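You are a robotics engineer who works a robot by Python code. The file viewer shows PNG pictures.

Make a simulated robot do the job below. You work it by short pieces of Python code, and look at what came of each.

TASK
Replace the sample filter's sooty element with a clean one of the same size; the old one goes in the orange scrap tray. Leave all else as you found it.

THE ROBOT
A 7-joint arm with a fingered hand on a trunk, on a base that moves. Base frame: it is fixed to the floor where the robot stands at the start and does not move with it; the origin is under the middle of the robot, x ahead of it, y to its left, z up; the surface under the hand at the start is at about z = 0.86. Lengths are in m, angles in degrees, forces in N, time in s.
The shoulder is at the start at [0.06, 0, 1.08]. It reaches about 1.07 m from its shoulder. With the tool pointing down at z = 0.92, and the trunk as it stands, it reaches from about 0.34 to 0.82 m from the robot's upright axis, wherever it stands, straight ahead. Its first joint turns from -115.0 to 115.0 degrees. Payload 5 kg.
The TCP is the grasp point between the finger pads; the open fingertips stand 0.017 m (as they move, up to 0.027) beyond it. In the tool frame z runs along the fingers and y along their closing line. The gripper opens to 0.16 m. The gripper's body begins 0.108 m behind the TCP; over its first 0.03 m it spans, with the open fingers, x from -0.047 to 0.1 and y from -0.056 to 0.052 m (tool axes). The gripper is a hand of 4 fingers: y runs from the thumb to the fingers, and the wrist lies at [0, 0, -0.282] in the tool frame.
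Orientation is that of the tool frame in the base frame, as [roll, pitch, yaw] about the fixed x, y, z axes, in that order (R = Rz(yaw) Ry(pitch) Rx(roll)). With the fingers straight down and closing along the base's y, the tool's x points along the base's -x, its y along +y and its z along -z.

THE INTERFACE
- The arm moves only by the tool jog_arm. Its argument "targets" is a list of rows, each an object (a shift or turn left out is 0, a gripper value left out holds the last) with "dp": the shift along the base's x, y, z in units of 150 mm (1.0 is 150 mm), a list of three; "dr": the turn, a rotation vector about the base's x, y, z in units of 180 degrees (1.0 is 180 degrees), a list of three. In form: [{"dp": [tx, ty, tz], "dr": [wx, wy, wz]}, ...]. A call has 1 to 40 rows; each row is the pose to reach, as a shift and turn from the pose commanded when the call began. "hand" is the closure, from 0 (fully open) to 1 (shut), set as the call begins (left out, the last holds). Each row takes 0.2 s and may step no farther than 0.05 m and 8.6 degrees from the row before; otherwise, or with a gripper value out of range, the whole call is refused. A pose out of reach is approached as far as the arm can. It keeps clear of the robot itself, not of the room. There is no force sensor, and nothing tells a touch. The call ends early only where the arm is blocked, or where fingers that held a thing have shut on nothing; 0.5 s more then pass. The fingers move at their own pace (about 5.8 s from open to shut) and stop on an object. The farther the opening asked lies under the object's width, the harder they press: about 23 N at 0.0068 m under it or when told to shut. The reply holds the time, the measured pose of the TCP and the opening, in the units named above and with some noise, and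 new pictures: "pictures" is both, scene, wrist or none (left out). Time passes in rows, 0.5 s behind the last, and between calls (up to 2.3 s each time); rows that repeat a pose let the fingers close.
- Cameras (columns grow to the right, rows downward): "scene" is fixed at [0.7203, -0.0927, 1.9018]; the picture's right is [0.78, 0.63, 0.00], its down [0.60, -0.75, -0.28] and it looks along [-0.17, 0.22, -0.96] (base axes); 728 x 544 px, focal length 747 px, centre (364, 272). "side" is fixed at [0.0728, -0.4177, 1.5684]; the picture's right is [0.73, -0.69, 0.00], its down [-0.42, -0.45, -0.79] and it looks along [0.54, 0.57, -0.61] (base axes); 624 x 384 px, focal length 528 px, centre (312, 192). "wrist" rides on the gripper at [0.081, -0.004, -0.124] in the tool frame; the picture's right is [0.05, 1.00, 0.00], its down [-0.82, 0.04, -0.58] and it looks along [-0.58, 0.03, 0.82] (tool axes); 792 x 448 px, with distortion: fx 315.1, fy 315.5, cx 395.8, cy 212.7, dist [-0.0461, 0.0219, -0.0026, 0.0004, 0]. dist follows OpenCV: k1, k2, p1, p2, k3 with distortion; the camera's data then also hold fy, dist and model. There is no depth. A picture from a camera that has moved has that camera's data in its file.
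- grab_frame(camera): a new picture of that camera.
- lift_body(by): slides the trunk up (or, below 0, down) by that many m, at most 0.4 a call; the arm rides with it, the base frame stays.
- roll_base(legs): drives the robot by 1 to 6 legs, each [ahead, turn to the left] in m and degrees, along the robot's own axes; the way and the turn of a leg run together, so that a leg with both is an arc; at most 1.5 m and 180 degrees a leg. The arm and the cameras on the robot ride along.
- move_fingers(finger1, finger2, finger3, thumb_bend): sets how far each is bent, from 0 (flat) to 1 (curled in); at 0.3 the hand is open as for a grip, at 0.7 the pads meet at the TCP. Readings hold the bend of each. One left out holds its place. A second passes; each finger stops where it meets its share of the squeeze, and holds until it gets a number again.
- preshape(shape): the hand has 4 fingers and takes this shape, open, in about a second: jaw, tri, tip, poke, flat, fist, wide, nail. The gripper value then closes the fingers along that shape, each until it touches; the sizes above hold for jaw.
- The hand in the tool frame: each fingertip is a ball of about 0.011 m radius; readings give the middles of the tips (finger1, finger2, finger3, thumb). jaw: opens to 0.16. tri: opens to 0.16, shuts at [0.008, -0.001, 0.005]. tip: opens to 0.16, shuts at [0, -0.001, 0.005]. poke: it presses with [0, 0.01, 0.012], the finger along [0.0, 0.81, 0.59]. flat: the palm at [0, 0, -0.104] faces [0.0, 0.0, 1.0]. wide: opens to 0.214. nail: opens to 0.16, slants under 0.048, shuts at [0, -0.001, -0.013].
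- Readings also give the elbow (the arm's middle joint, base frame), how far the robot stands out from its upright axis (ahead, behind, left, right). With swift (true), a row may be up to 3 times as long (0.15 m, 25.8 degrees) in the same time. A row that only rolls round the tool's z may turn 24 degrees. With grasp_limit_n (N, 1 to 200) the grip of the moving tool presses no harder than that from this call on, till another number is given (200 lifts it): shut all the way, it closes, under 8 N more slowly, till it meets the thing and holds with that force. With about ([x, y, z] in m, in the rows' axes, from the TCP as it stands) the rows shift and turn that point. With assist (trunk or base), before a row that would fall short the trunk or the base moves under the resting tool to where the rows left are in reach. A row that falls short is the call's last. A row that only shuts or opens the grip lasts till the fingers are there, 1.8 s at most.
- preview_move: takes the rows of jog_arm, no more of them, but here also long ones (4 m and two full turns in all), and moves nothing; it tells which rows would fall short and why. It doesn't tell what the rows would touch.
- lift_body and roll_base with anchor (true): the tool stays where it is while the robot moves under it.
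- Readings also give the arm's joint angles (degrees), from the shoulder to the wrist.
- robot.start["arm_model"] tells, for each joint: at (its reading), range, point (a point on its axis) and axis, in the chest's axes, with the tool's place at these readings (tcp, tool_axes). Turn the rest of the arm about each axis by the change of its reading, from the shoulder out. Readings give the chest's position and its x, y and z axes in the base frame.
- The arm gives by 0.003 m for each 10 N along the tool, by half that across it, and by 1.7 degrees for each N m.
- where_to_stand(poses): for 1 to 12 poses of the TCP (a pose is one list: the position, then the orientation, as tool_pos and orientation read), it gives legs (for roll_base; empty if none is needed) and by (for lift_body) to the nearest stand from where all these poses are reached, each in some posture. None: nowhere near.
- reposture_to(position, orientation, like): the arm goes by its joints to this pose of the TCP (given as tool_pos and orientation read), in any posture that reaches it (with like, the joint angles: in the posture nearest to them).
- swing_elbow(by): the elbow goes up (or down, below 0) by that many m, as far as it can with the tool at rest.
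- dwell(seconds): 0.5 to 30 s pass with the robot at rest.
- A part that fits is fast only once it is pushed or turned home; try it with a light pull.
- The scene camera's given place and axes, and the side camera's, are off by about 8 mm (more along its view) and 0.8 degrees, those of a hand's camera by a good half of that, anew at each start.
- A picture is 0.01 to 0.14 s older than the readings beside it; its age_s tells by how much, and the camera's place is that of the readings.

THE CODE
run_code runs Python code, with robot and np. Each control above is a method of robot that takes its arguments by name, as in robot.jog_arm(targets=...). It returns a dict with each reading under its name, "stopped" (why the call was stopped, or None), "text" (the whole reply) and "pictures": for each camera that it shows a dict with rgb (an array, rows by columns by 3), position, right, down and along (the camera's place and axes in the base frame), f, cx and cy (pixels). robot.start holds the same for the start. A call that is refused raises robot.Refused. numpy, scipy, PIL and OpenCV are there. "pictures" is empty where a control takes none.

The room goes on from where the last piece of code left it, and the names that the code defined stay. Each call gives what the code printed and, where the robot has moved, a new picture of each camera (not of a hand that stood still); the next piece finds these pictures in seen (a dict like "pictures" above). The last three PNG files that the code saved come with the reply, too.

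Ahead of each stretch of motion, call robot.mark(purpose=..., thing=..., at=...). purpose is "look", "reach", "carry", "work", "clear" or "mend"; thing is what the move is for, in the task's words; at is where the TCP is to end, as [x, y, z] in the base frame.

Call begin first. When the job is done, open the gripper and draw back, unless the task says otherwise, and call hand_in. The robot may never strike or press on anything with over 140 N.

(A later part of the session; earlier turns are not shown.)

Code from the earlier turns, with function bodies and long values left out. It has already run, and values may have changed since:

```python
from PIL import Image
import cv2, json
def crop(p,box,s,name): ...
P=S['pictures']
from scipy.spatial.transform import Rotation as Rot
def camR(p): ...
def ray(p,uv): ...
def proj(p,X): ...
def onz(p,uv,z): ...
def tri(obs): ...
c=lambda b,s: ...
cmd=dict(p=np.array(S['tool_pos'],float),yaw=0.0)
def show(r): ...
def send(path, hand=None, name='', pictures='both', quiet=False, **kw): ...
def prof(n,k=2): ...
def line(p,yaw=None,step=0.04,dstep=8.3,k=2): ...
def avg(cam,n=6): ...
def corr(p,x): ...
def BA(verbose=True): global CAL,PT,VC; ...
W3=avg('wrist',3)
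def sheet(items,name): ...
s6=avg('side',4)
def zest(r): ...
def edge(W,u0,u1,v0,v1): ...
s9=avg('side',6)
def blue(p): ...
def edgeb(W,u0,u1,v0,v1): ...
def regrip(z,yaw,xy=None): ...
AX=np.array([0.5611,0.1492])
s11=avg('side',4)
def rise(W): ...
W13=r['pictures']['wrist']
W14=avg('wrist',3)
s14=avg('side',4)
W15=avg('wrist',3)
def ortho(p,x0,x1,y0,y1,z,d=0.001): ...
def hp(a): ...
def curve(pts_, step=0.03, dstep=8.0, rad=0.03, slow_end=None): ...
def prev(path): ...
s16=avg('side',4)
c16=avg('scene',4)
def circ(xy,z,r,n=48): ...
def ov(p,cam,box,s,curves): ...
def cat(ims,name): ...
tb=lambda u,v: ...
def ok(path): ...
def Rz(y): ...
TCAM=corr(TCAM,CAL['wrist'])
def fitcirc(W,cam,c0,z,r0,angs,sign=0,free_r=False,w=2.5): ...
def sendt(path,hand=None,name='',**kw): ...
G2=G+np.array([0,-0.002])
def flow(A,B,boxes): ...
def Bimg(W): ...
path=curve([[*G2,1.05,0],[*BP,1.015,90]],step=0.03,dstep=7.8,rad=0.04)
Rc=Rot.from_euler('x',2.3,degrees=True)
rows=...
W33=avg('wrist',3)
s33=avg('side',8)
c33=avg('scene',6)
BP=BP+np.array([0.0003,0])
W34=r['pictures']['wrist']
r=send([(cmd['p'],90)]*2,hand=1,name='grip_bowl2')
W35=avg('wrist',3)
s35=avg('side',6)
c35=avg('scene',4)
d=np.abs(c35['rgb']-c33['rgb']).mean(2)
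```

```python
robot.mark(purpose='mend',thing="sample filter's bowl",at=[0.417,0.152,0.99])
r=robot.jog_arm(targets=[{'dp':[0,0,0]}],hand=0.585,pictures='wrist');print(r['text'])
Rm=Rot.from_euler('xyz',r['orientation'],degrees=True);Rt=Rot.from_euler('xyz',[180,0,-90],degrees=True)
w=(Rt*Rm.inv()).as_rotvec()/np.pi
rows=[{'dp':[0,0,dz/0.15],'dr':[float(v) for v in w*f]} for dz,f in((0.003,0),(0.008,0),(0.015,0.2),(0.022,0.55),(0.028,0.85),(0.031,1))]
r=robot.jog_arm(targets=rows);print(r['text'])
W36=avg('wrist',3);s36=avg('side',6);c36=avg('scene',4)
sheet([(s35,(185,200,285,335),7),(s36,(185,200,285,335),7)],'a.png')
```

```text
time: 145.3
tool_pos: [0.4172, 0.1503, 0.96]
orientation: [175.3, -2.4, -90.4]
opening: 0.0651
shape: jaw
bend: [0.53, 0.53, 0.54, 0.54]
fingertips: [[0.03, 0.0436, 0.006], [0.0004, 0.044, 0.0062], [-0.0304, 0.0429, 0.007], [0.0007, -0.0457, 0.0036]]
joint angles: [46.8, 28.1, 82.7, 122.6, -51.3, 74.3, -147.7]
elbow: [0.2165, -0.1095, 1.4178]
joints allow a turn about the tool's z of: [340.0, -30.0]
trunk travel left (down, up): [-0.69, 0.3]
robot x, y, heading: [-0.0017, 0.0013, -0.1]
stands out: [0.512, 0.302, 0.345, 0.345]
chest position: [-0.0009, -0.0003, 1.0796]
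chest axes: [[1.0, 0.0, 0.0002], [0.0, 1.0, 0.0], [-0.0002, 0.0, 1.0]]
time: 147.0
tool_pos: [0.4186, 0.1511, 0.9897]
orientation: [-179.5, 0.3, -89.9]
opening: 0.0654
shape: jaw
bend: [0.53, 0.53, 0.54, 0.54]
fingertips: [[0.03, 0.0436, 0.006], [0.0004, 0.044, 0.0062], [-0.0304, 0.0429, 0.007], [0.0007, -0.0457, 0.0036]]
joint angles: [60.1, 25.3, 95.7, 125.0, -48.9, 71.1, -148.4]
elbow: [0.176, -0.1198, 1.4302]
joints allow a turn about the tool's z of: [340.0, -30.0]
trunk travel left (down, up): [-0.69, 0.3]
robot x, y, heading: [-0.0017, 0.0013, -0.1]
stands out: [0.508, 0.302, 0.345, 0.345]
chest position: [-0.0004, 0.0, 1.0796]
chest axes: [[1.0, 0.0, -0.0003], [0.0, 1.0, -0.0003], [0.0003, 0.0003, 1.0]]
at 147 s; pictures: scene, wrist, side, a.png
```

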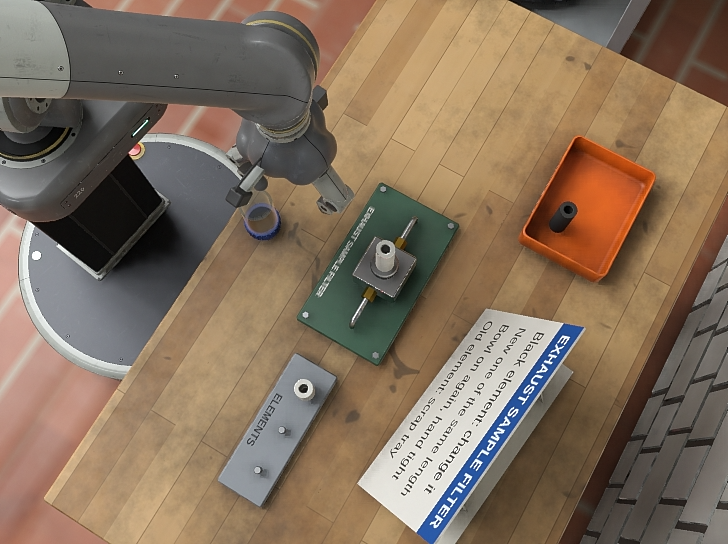

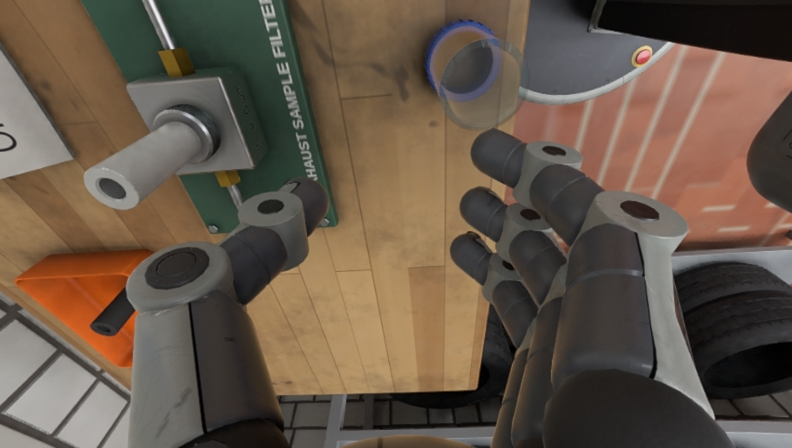

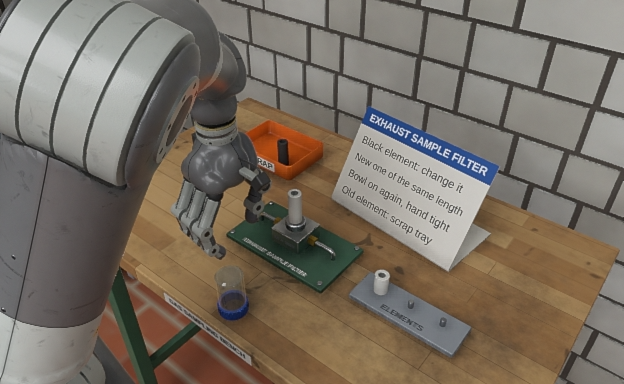

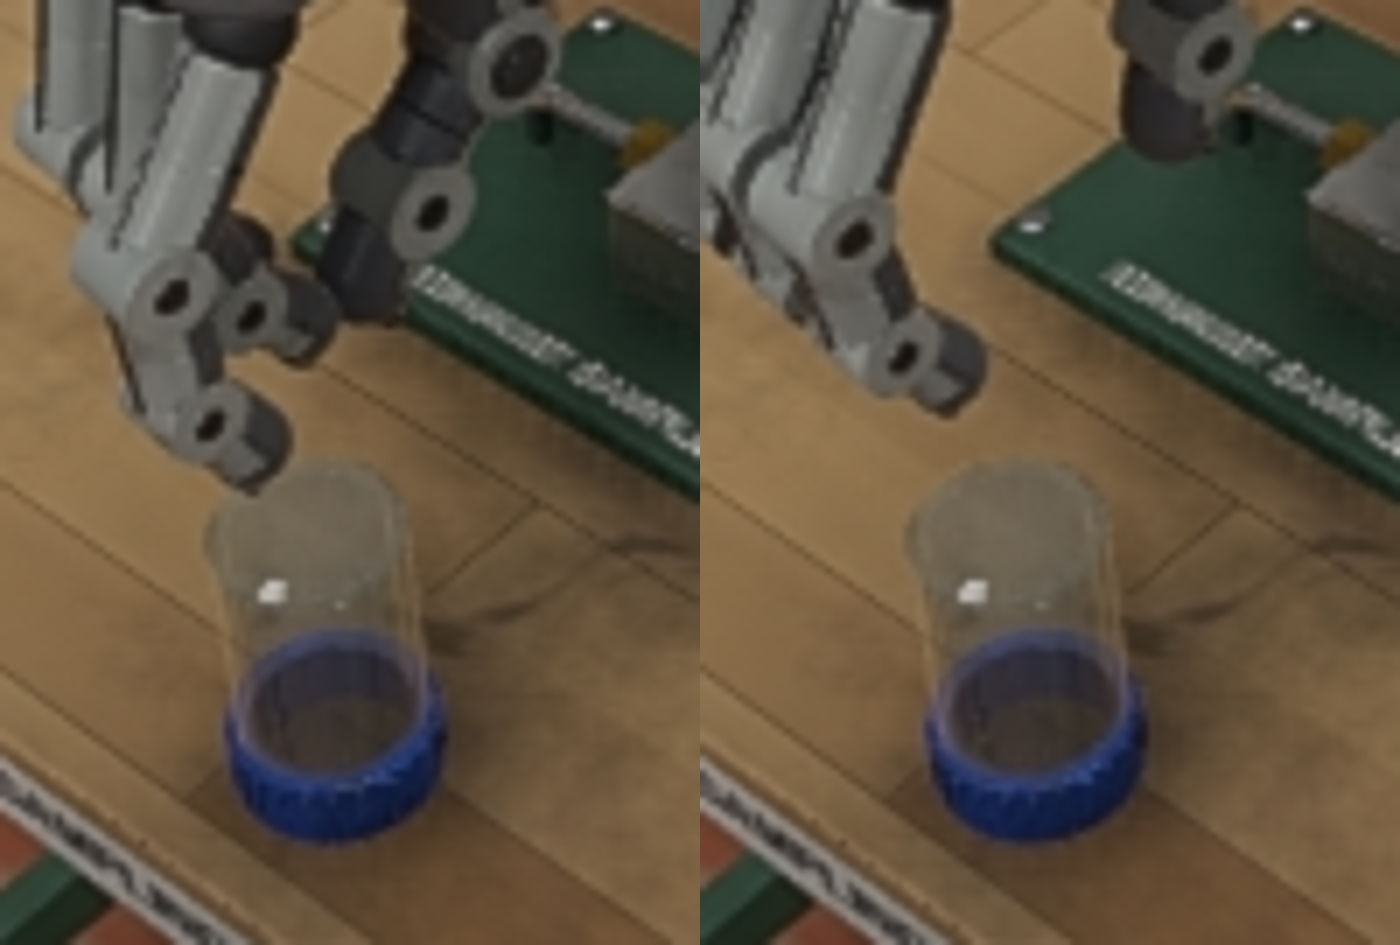

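```python
q=corr(W36,CAL['wrist']);g=onz(VC['scene'],(263.5,224),0.862)[:2];print(g)
b1=fitcirc(Bimg(W36),q,g,0.861,0.025,range(-100,21,5),-1,w=5);print(b1)
b2=fitcirc(Bimg(s36),VC['side'],g,0.862,0.025,range(175,300,5),-1,w=3);print(b2,fitcirc(Bimg(s33),VC['side'],BP,0.862,0.025,range(175,300,5),-1,w=3))
BP2=b1[0]
cmd.update(p=np.array([0.418,0.151,0.9900]),yaw=90.0)
print(W36['position']-Rot.from_euler('xyz',r['orientation'],degrees=True).apply([0.081,-0.004,-0.1237]))
Rm=Rot.from_euler('xyz',r['orientation'],degrees=True);w=(Rt*Rm.inv()).as_rotvec()/np.pi
path=line([*BP2,0.978],step=0.025)
if np.linalg.norm(b1[0]-b2[0])<0.005 and ok(path+[(np.array([*BP2,0.908]),90)]):
    robot.mark(purpose='mend',thing="sample filter's bowl",at=[*BP2,0.908])
    rows=[{'dp':[float(v) for v in (p-cmd['p'])/0.15],'dr':[float(v) for v in w*(i+1)/len(path)]} for i,(p,y) in enumerate(path)]
    r=robot.jog_arm(targets=rows,hand=0.54);cmd['p']=path[-1][0];show(r)
    W37=avg('wrist',3)
    print(fitcirc(Bimg(W37),TCAM,[0.0,0.0],0.978-0.8605,0.025,range(-75,76,5),-1,w=4))
    cat([ov(W37,TCAM,(320,70,480,270),5,[circ([0,0],0.978-0.8605,0.025),circ([0,0],0.978-0.9435,0.022)])],'a.png')
```

```text
[0.3744 0.1024]
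(array([0.3737, 0.1023]), 0.025, np.float64(0.6433075542409696))
(array([0.3744, 0.1024]), 0.025, np.float64(0.2446964774487642)) (array([0.4233, 0.146 ]), 0.025, np.float64(0.33700002241277843))
[0.4182 0.1503 0.9891]
every row is in reach
fingertips at the last pose, as now bent (base frame): [[0.33, 0.072, 0.9], [0.33, 0.102, 0.9], [0.331, 0.132, 0.9], [0.419, 0.102, 0.903]]
stopped None
time 148.2
tool_pos [0.3742, 0.101, 0.9769]
orientation [-179.8, 0.2, -90.0]
opening 0.0723
bend [0.52, 0.52, 0.52, 0.52]
fingertips [[0.0291, 0.0472, 0.0062], [-0.0001, 0.0469, 0.0058], [-0.0293, 0.0468, 0.0069], [0.0003, -0.0487, 0.0038]]
joint angles [78.4, 29.2, 109.8, 134.6, -51.5, 70.5, -148.3]
chest position [0.001, 0.0001, 1.0798]
robot x, y, heading [-0.0017, 0.0013, -0.1]
cmd {'p': array([0.3737, 0.1023, 0.978 ]), 'yaw': 90.0, 'tilt': 0.0}
(array([-0.0011,  0.0024]), 0.025, np.float64(0.35933529452822244))
at 148 s; pictures: scene, wrist, side, a.png
```

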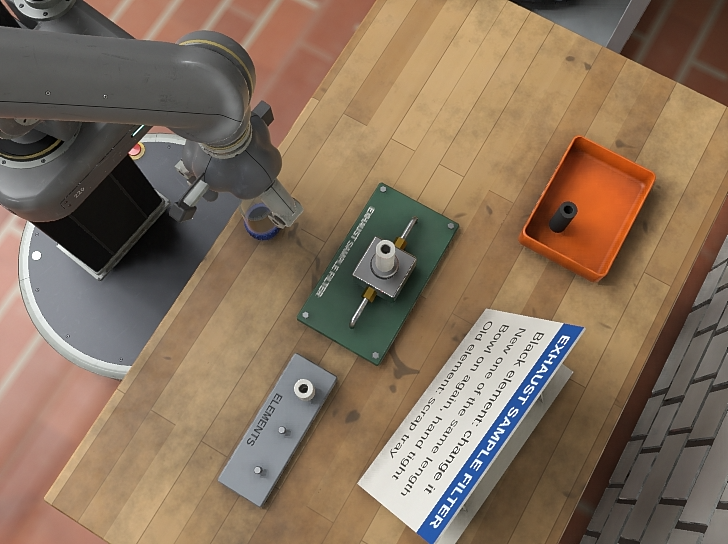

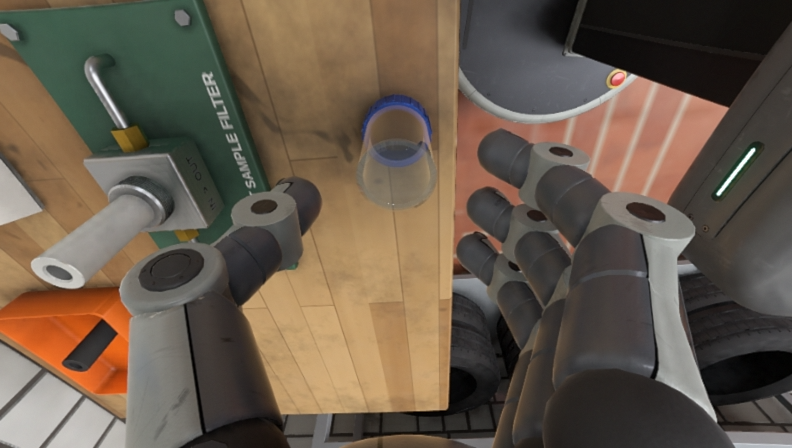

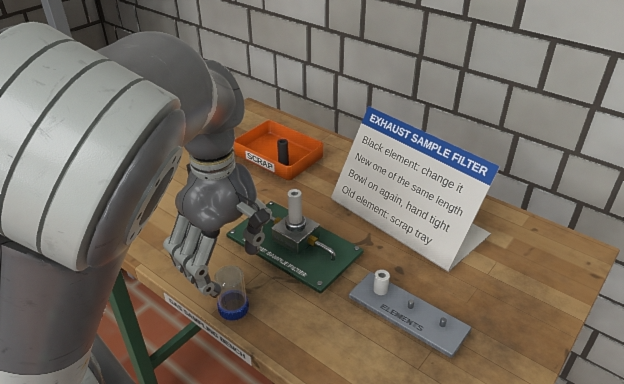

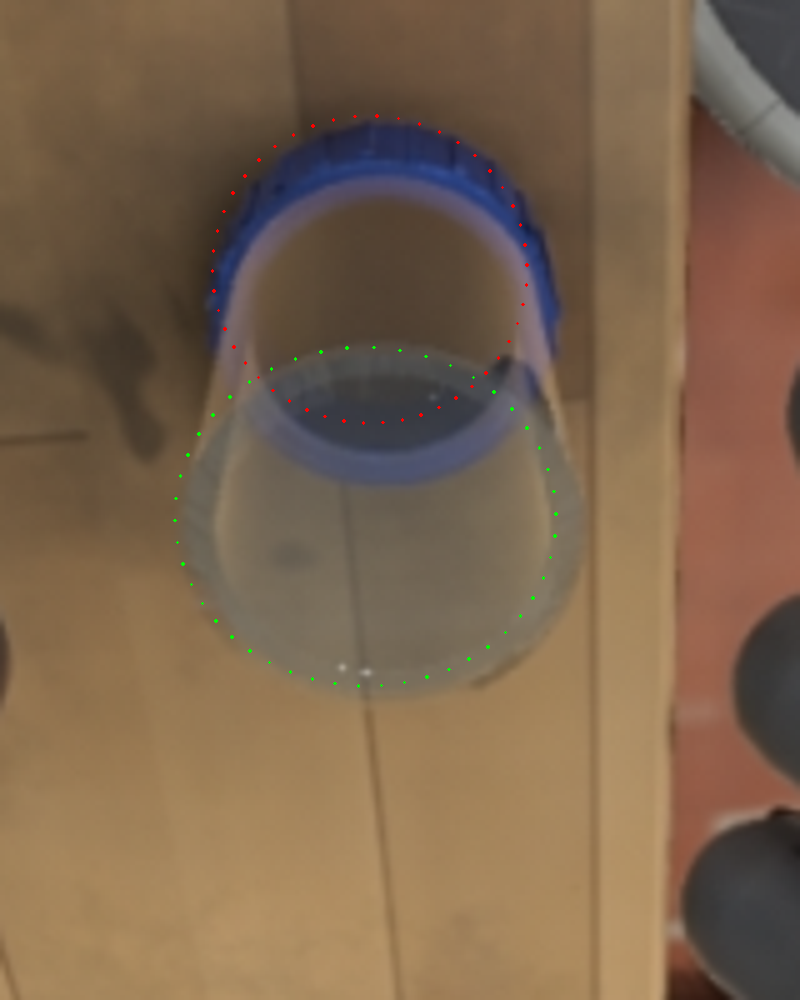

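```python
cmd['p']=cmd['p']-np.array([0,0.0007,0.001])
BP3=cmd['p'][:2]+np.array([-0.002,0.001])
robot.mark(purpose='reach',thing="sample filter's bowl",at=[*BP3,0.908])
r=send(line([*BP3,0.908],step=0.011),name='down_bowl2',pictures='wrist');W38=r['pictures']['wrist']
f=fitcirc(Bimg(W38),TCAM,[0.0,0.0],0.0475,0.025,range(-75,76,5),-1,w=4);print(f,blue(W38)[128:134,388:400].mean())
if not r['stopped'] and f[2]<0.8 and np.linalg.norm(f[0])<0.003 and blue(W38)[128:134,388:400].mean()>0.4:
    r=send([(cmd['p'],90)]*2,hand=1,name='grip_bowl3')
W39=avg('wrist',3)
sheet([(W3,(330,120,460,310),4),(W38,(330,120,460,310),4),(W39,(330,120,460,310),4)],'a.png')
```

```text
stopped None
time 150.5
tool_pos [0.3718, 0.1018, 0.9072]
orientation [-179.9, 0.1, -90.0]
opening 0.0723
bend [0.52, 0.52, 0.52, 0.52]
fingertips [[0.0291, 0.0472, 0.0062], [-0.0001, 0.0469, 0.0058], [-0.0293, 0.0468, 0.0069], [0.0003, -0.0487, 0.0038]]
joint angles [65.3, 26.5, 92.5, 139.4, -51.8, 56.0, -140.9]
chest position [0.0004, 0.0007, 1.0821]
robot x, y, heading [-0.0017, 0.0013, -0.1]
cmd {'p': array([0.3717, 0.1026, 0.908 ]), 'yaw': 90.0, 'tilt': 0.0}
(array([-0.001,  0.   ]), 0.025, np.float64(0.39604963338638843)) 0.7580956724396076
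stopped None
time 153.9
tool_pos [0.3718, 0.1022, 0.9071]
orientation [-179.9, 0.1, -90.0]
opening 0.026
bend [0.7, 0.59, 0.71, 0.6]
fingertips [[0.0294, 0.0097, 0.0065], [0.0005, 0.0317, 0.0059], [-0.0303, 0.0074, 0.0047], [0.0, -0.0324, 0.0041]]
joint angles [65.2, 26.5, 92.4, 139.4, -51.8, 56.0, -140.8]
chest position [0.0005, 0.0007, 1.0821]
robot x, y, heading [-0.0017, 0.0013, -0.1]
cmd {'p': array([0.3717, 0.1026, 0.908 ]), 'yaw': 90.0, 'tilt': 0.0}
at 154 s; pictures: scene, wrist, side, a.png
```

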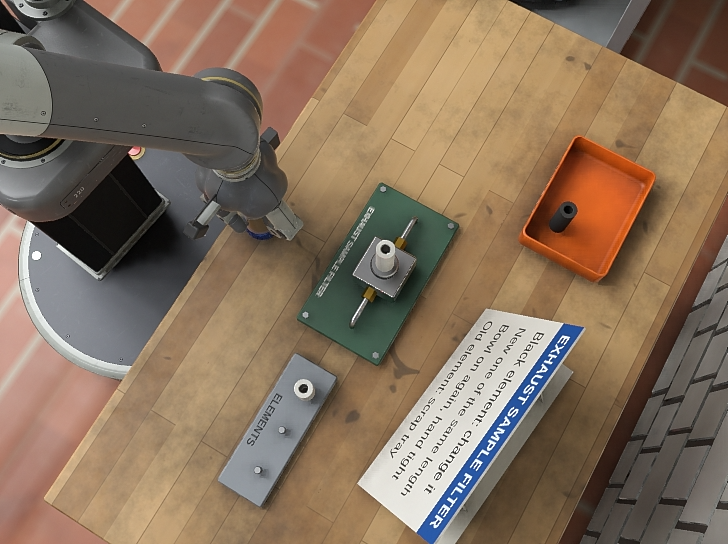

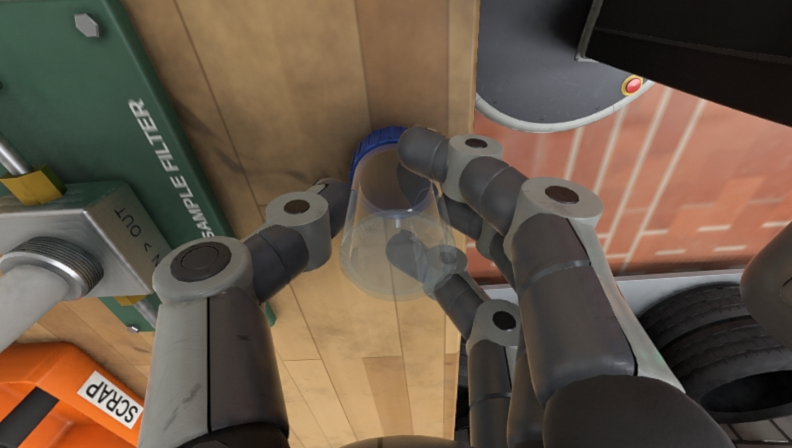

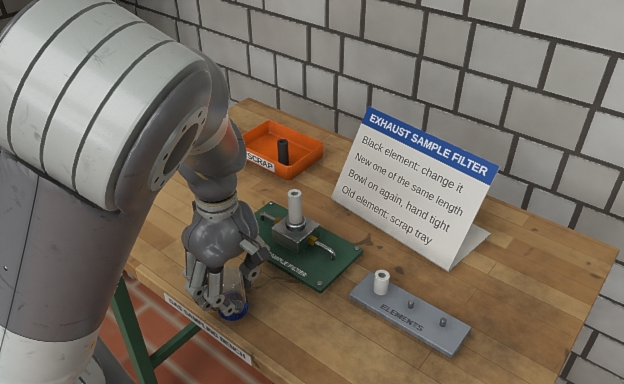

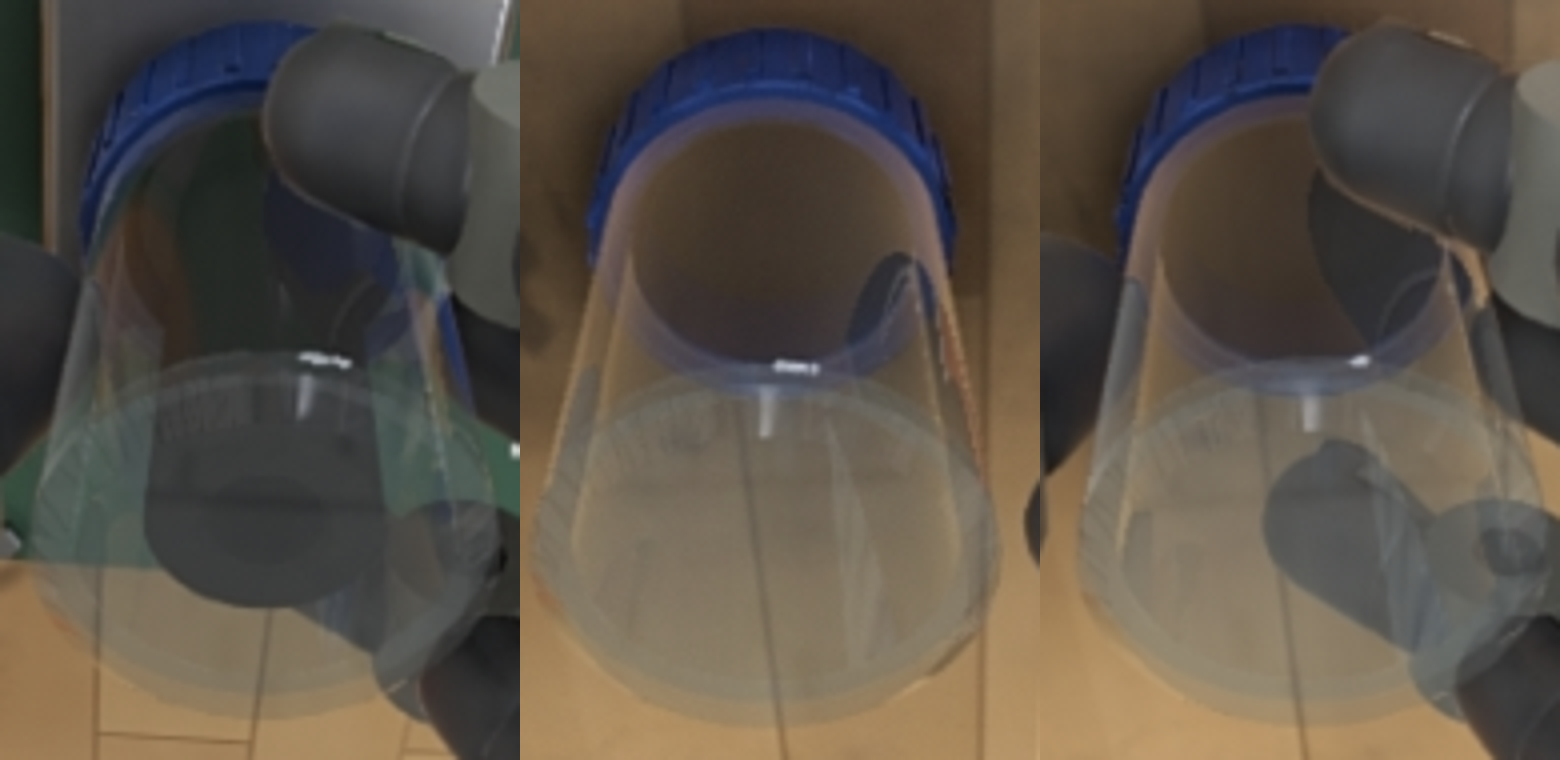

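```python
cmd['p']=cmd['p']-np.array([0,0.0005,0.0007])
path=curve([[*cmd['p'][:2],1.07,90],[*AX,1.085,100],[*AX,1.042,100]],step=0.026,rad=0.06)
if ok(path):
    robot.mark(purpose='carry',thing="sample filter's bowl",at=[*AX,0.960])
    r=send(path,name='bowl_over')
    W40=avg('wrist',3);s40=avg('side',6)
    sheet([(W3,(330,60,460,310),4),(W40,(330,60,460,310),4),(s40,(265,130,330,255),8)],'a.png')
    print(fitcirc(Bimg(W40),TCAM,[0.0,0.0],0.0465,0.025,range(-75,6,5),-1,w=4),fitcirc(W40,TCAM,[0.0,0.0],1.042-0.9185,0.019,range(-70,71,10),-1))
```

```text
every row is in reach
fingertips at the last pose, as now bent (base frame): [[0.557, 0.119, 1.036], [0.53, 0.144, 1.036], [0.549, 0.178, 1.038], [0.593, 0.156, 1.038]]
stopped None
time 158.0
tool_pos [0.5621, 0.1518, 1.0412]
orientation [-179.9, 0.1, -80.0]
opening 0.0253
bend [0.7, 0.59, 0.71, 0.6]
fingertips [[0.0294, 0.0097, 0.0065], [0.0005, 0.0317, 0.0059], [-0.0298, 0.0076, 0.0066], [0.0, -0.0324, 0.0041]]
joint angles [38.1, 39.6, 79.9, 96.9, -67.9, 93.3, -169.4]
chest position [0.0001, 0.0003, 1.0798]
robot x, y, heading [-0.0017, 0.0013, -0.1]
cmd {'p': array([0.5611, 0.1492, 1.042 ]), 'yaw': 100.0, 'tilt': 0.0}
(array([0.0003, 0.001 ]), 0.025, np.float64(0.37869945944171024)) (array([0.0028, 0.0024]), 0.019, np.float64(0.16863594920339248))
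at 158 s; pictures: scene, wrist, side, a.png
```

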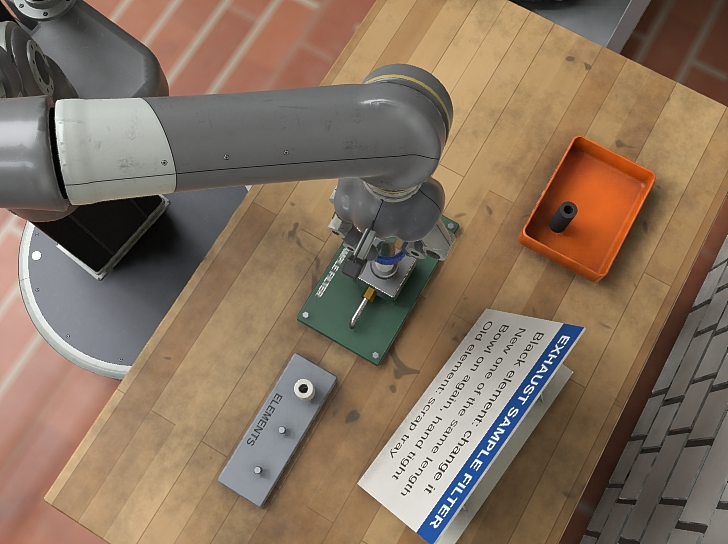

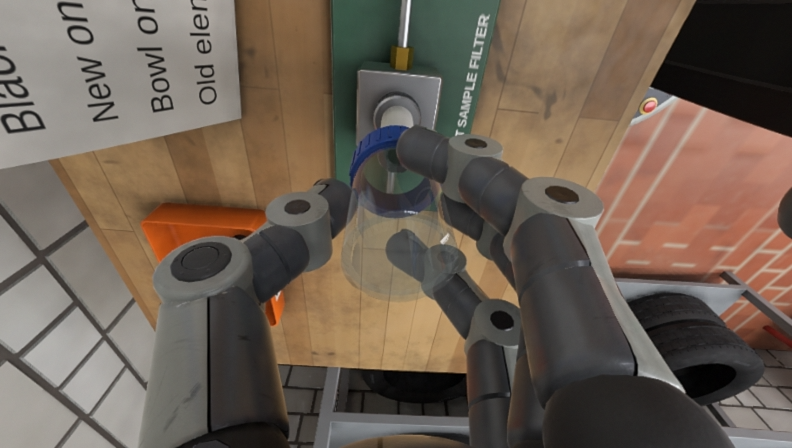

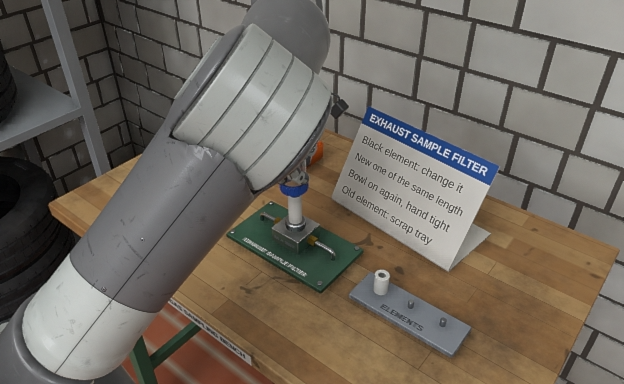

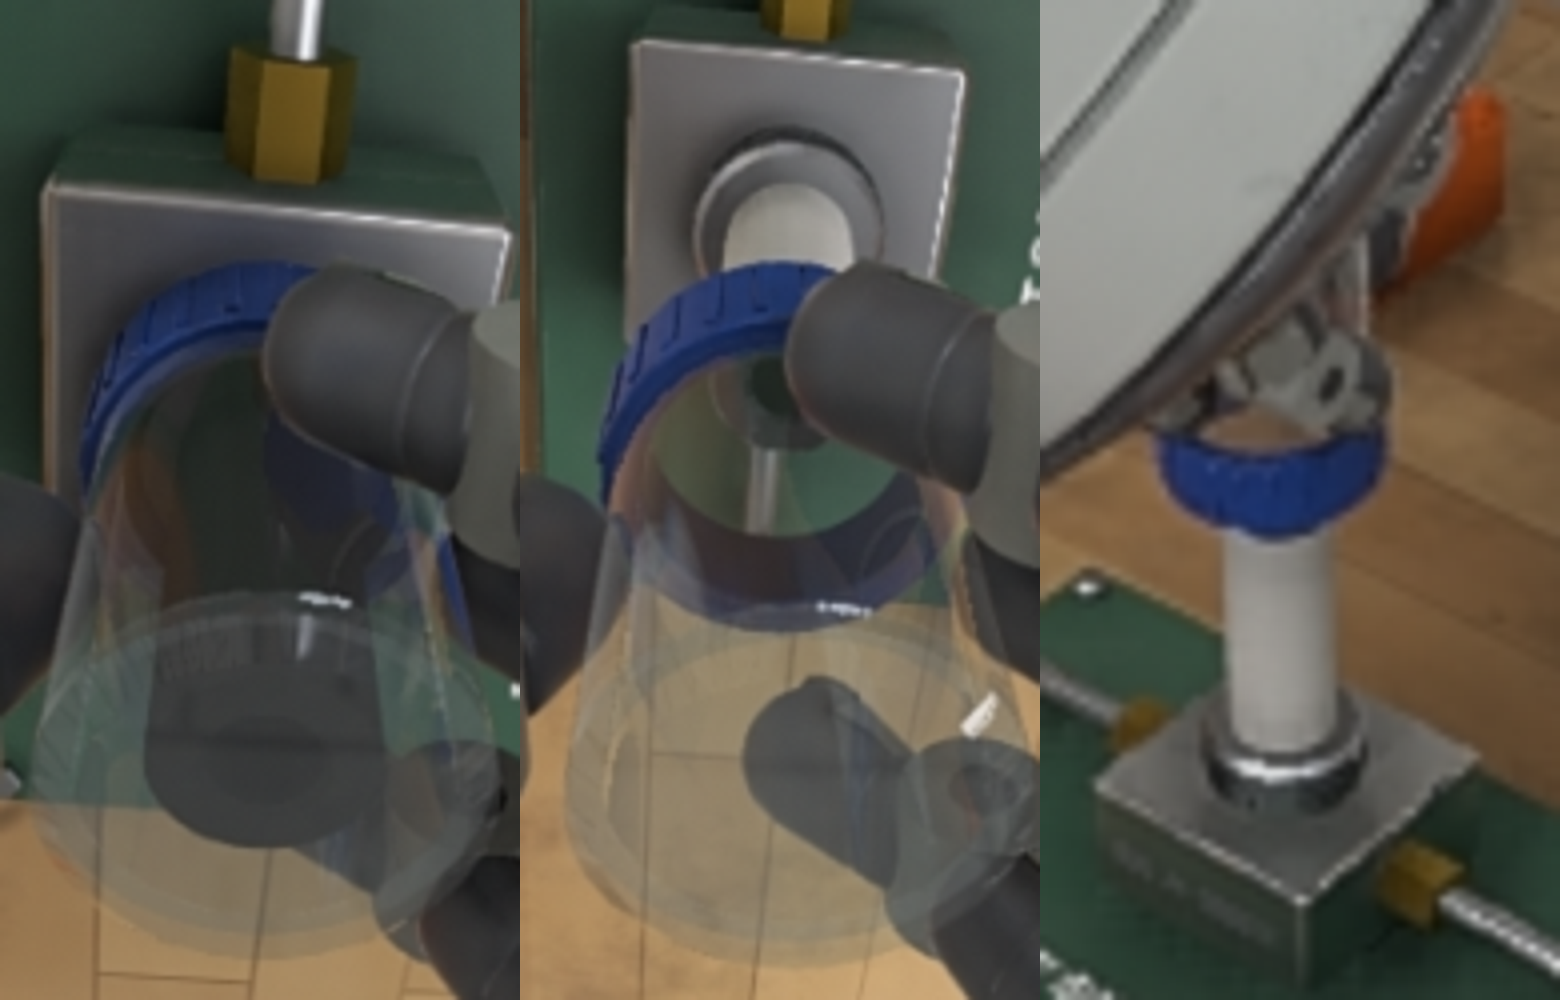

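```python
cmd['p']=cmd['p']+np.array([0.0009,0.0022,0])
path=[(np.array([*AX,1.038]),100)]+[(np.array([*AX,z]),100) for z in(1.030,1.020,1.008,0.996,0.986,0.978,0.973,0.971)]
r=send(path,name='bowl_down');print(zest(r))
W41=avg('wrist',3);s41=avg('side',6)
def blkfit(W,z):
    # block centre in the tool frame from its near edge and left edge
    return None
sheet([(W3,(330,60,470,310),3.7),(W15,(330,60,470,310),3.7),(W41,(330,60,470,310),3.7)],'a.png')
def TW(W):
    q=dict(TCAM);q['rgb']=W['rgb'];return q
def blkshift(Wa,za,Wb,zb):
    a=ortho(TW(Wa),0.029,0.045,-0.045,0.04,za-0.9052,0.0003).mean(2);b=ortho(TW(Wb),0.023,0.051,-0.051,0.046,zb-0.9052,0.0003).mean(2)
    m=cv2.matchTemplate(b,a,cv2.TM_CCOEFF_NORMED);j,i=np.unravel_index(m.argmax(),m.shape);return np.array([i,j])*0.0003-0.006,m.max()
print(blkshift(W3,0.955,W41,0.971),blkshift(W3,0.955,W15,0.966))
sheet([(P['side'],(270,175,320,255),10),(s41,(270,175,320,255),10)],'b.png')
```

```text
stopped None
time 160.1
tool_pos [0.5605, 0.1481, 0.972]
orientation [-179.9, 0.1, -80.0]
opening 0.0253
bend [0.7, 0.59, 0.71, 0.6]
fingertips [[0.0294, 0.0097, 0.0065], [0.0005, 0.0317, 0.0059], [-0.0298, 0.0076, 0.0066], [-0.0001, -0.0313, 0.0047]]
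joint angles [37.4, 44.6, 76.8, 102.7, -70.7, 85.0, -162.3]
chest position [-0.0002, 0.0006, 1.0811]
robot x, y, heading [-0.0017, 0.0013, -0.1]
cmd {'p': array([0.5611, 0.1492, 0.971 ]), 'yaw': 100.0, 'tilt': 0.0}
0.9720500000000001
(array([-0.0009, -0.0006]), np.float32(0.98831874)) (array([-0.0006, -0.    ]), np.float32(0.98155093))
at 160 s; pictures: scene, wrist, side, a.png, b.png
```

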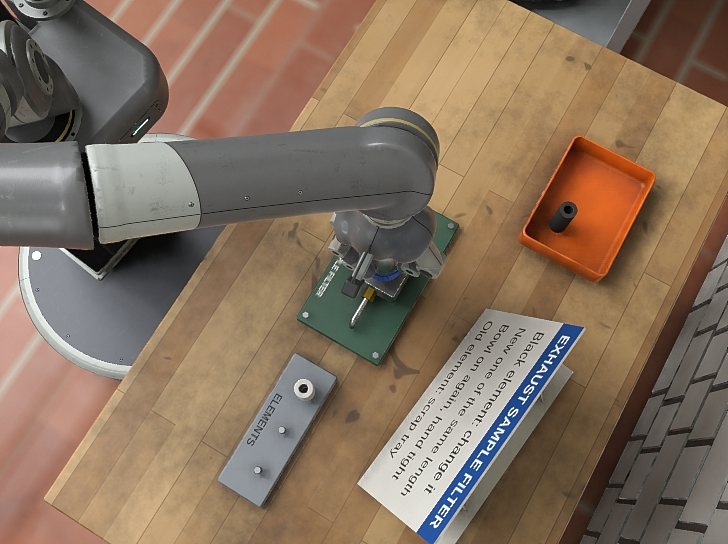

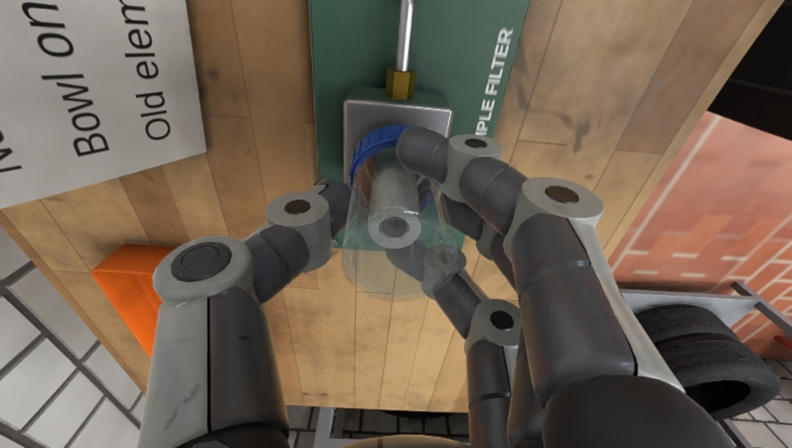

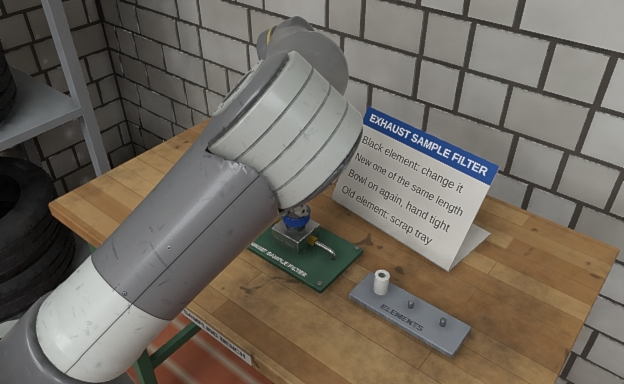

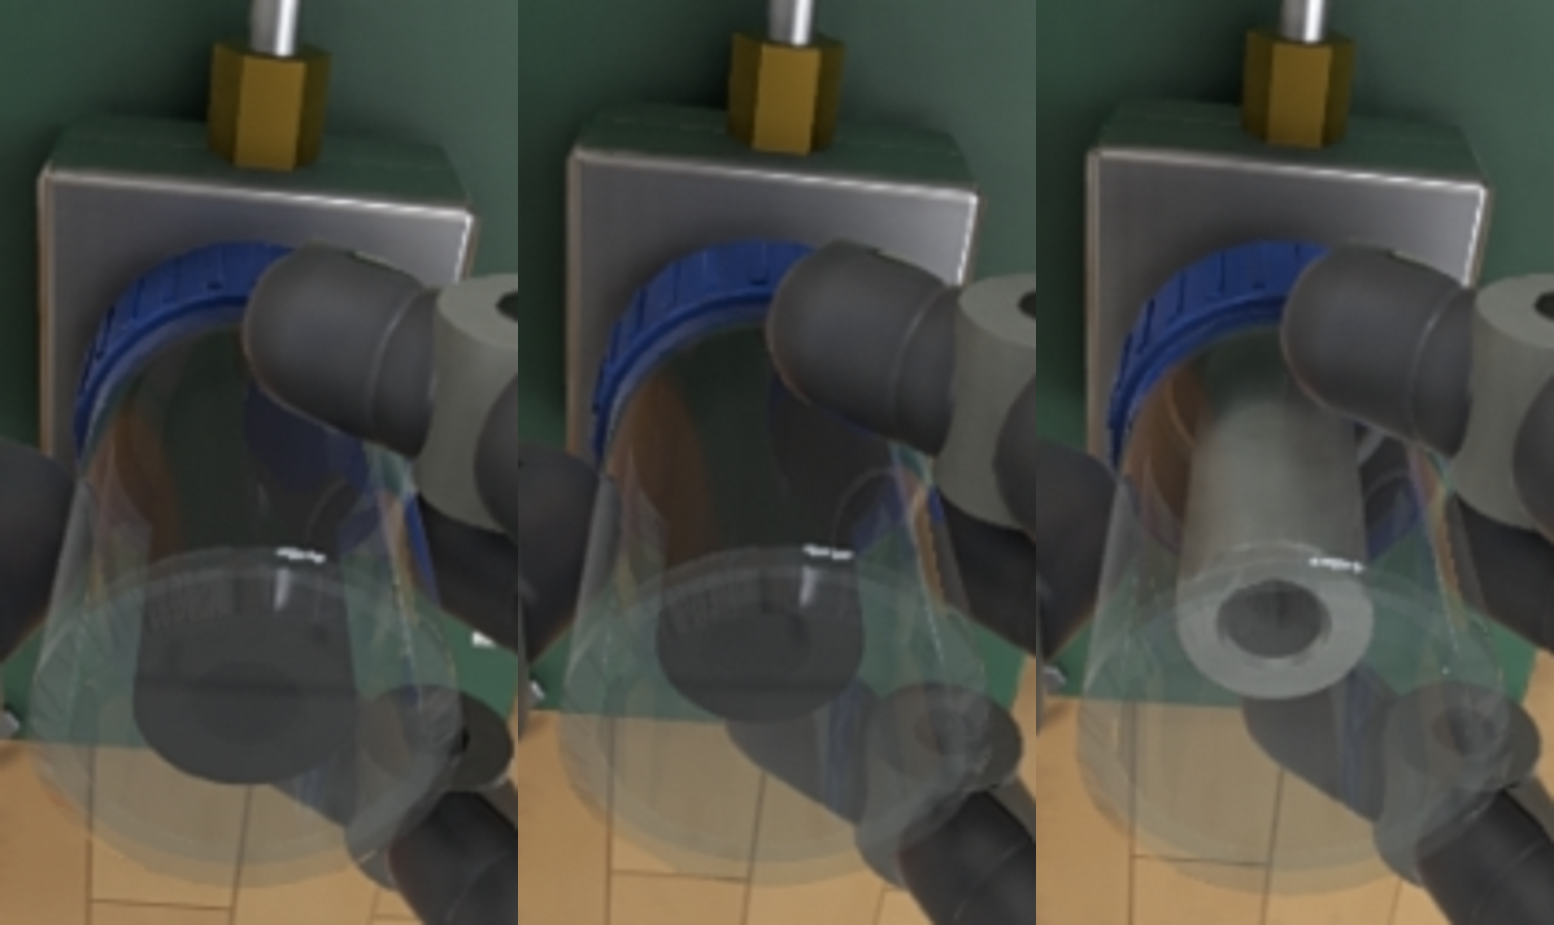

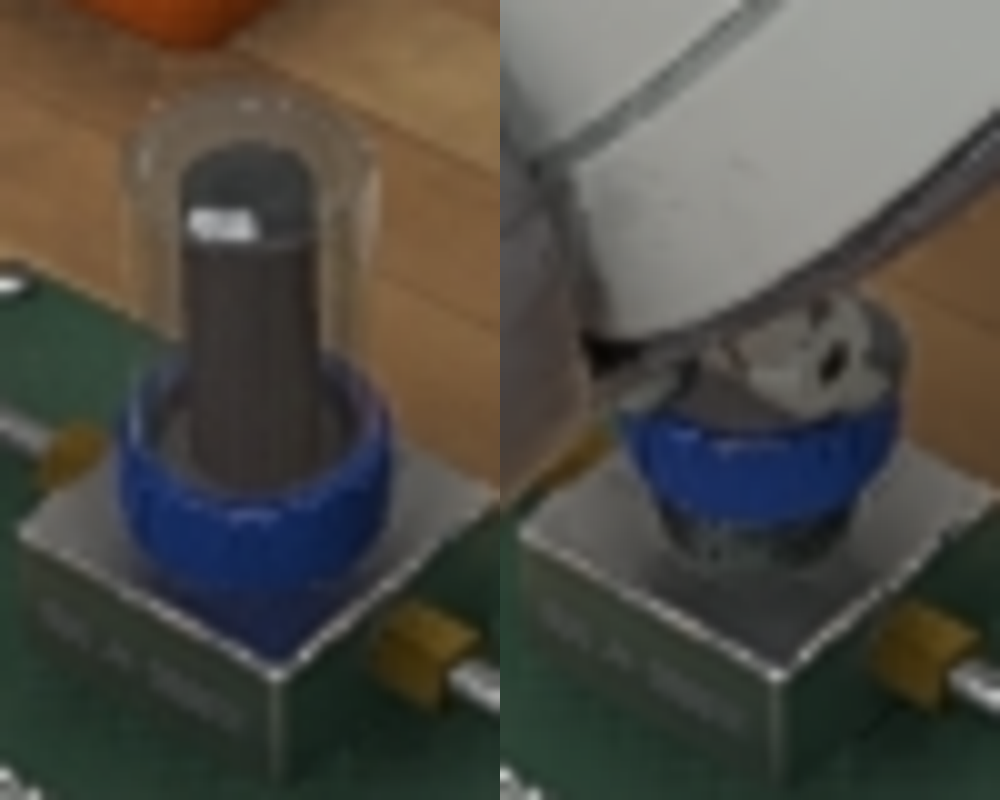

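```python
cmd['p']=cmd['p']+np.array([-0.0002,-0.0005,0.0008])
r=send([(np.array([*AX,z]),100) for z in(0.970,0.9675,0.965,0.9625,0.960,0.9585,0.9572)],name='bowl_seat');print(zest(r))
W42=avg('wrist',3);s42=avg('side',6)
sheet([(W14,(330,120,460,310),4),(W41,(330,120,460,310),4),(W42,(330,120,460,310),4)],'a.png')
sheet([(s14,(270,175,320,255),10),(s42,(270,175,320,255),10)],'b.png')
```

```text
stopped None
time 161.8
tool_pos [0.5612, 0.1495, 0.9587]
orientation [-179.9, 0.2, -79.9]
opening 0.0253
bend [0.71, 0.6, 0.72, 0.6]
fingertips [[0.0301, 0.0088, 0.0065], [0.0005, 0.0317, 0.0059], [-0.0298, 0.0064, 0.0056], [0.0005, -0.0317, 0.0038]]
joint angles [36.8, 45.5, 75.9, 103.4, -71.1, 83.4, -161.0]
chest position [-0.0004, 0.0008, 1.0812]
robot x, y, heading [-0.0017, 0.0013, -0.1]
cmd {'p': array([0.5611, 0.1492, 0.9572]), 'yaw': 100.0, 'tilt': 0.0}
0.95905
at 162 s; pictures: scene, wrist, side, a.png, b.png
```

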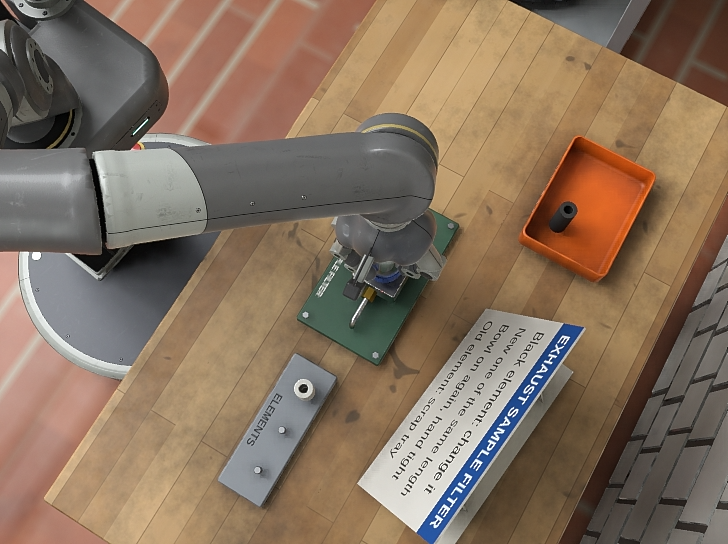

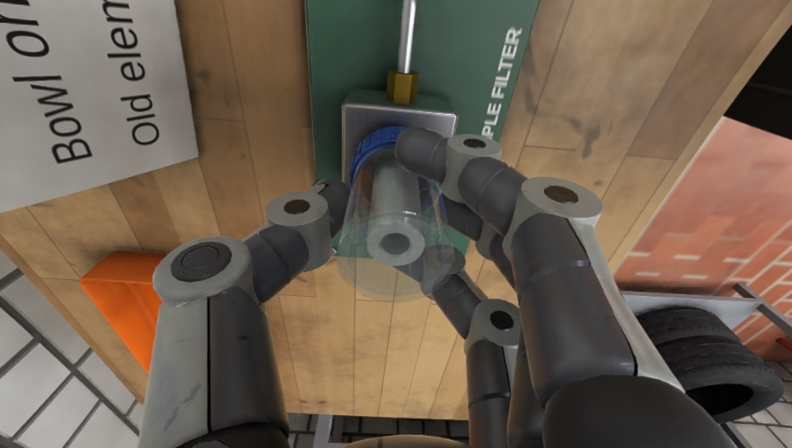

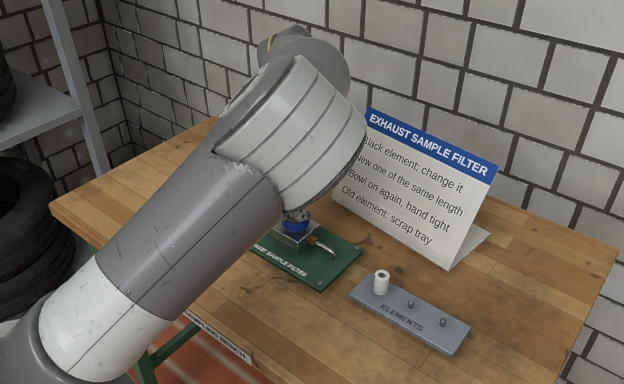

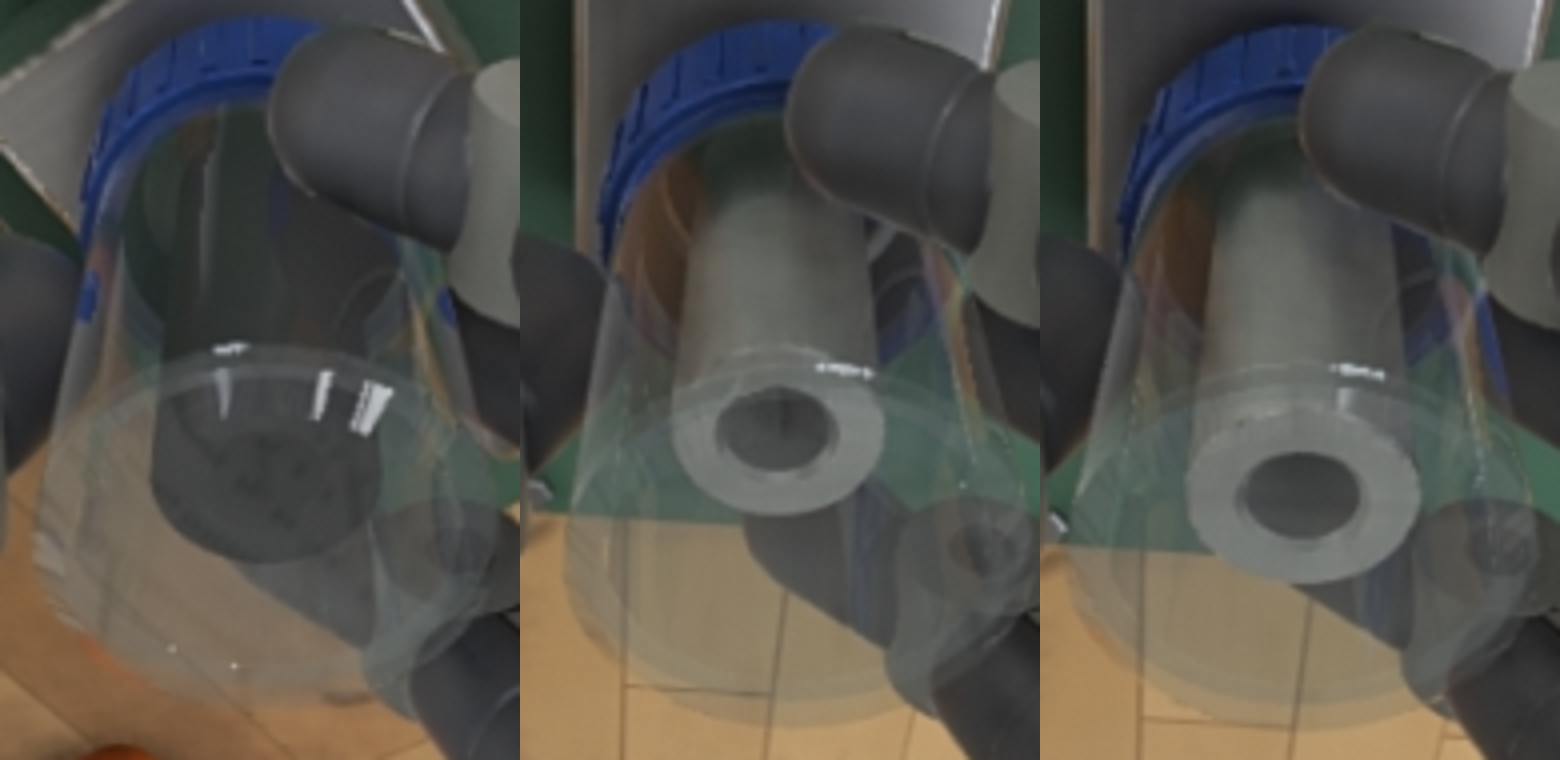

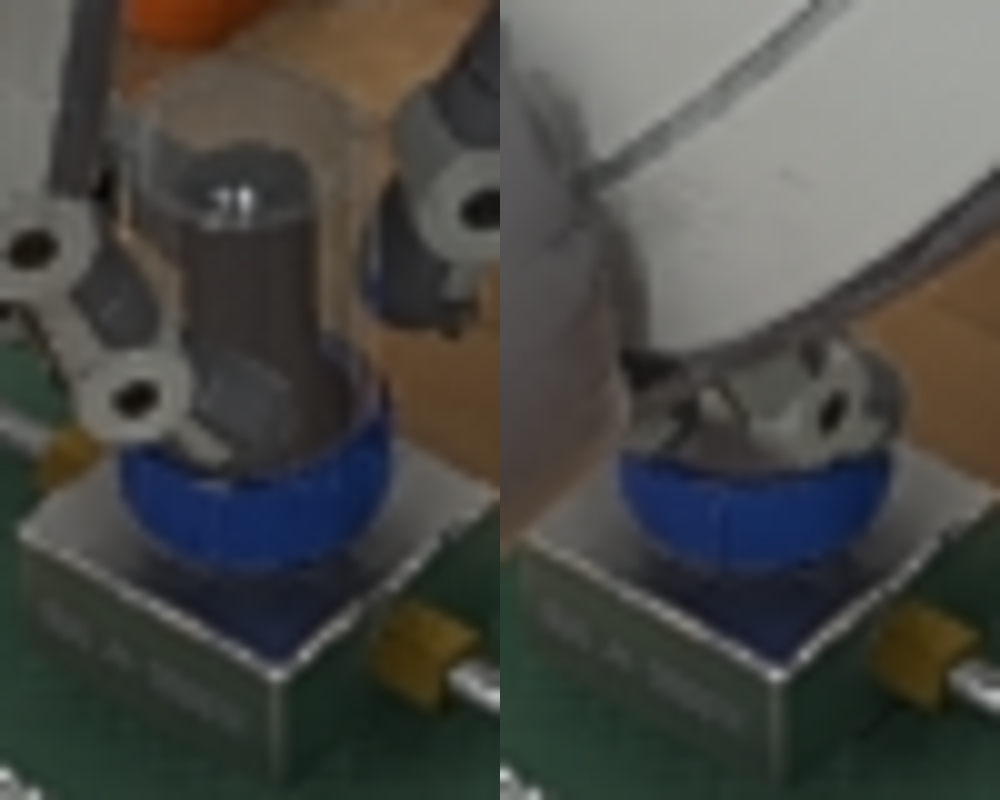

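```python
robot.mark(purpose='work',thing="sample filter's bowl",at=[*AX,0.955])
r=send(line([*AX,0.9553],-260,dstep=15,k=3),name='screw1');print(zest(r))
W43=avg('wrist',3);s43=avg('side',6)
sheet([(W13,(330,120,460,310),4),(W42,(330,120,460,310),4),(W43,(330,120,460,310),4)],'a.png')
sheet([(s42,(270,175,320,255),10),(s43,(270,175,320,255),10),(s11,(270,175,320,255),10)],'b.png')
bx2=[(130,90,175,150),(60,110,110,175),(80,250,150,300),(480,25,525,120),(385,65,420,108)]
print(flow(W42,W43,bx2))
for s in(P['side'],s6,s9,s11,s14,s42,s43):print(blue(s)[228:237,293:299].mean(1).round(2))
```

```text
stopped None
time 167.8
tool_pos [0.5619, 0.1497, 0.9562]
orientation [-179.9, 0.2, -79.9]
opening 0.0261
bend [0.71, 0.6, 0.71, 0.6]
fingertips [[0.0298, 0.0092, 0.0053], [0.0005, 0.0317, 0.0059], [-0.0298, 0.0064, 0.0056], [0.0003, -0.0305, 0.0039]]
joint angles [-6.3, 21.4, 12.3, 103.4, -22.9, 65.1, 172.9]
chest position [-0.0006, 0.0008, 1.0811]
robot x, y, heading [-0.0017, 0.0013, -0.1]
cmd {'p': array([0.5611, 0.1492, 0.9553]), 'yaw': -260.0, 'tilt': 0.0}
0.9564999999999999
[[-1.562   0.3886]
 [-2.5569  0.6543]
 [-1.3242  1.0483]
 [ 1.7431  0.7816]
 [ 0.998   0.7136]]
[1.15 1.17 1.15 1.15 1.11 0.96 0.77 0.65 0.63]
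[1.17 1.16 1.13 1.09 0.93 0.76 0.6  0.55 0.57]
[1.11 1.11 1.09 1.04 0.86 0.64 0.5  0.5  0.55]
[1.12 1.15 1.11 0.94 0.73 0.51 0.41 0.42 0.47]
[1.16 1.15 1.03 0.73 0.48 0.3  0.29 0.36 0.42]
[1.14 1.11 1.   0.69 0.46 0.31 0.31 0.37 0.42]
[1.13 1.11 1.07 0.91 0.7  0.49 0.41 0.46 0.51]
at 168 s; pictures: scene, wrist, side, a.png, b.png
```

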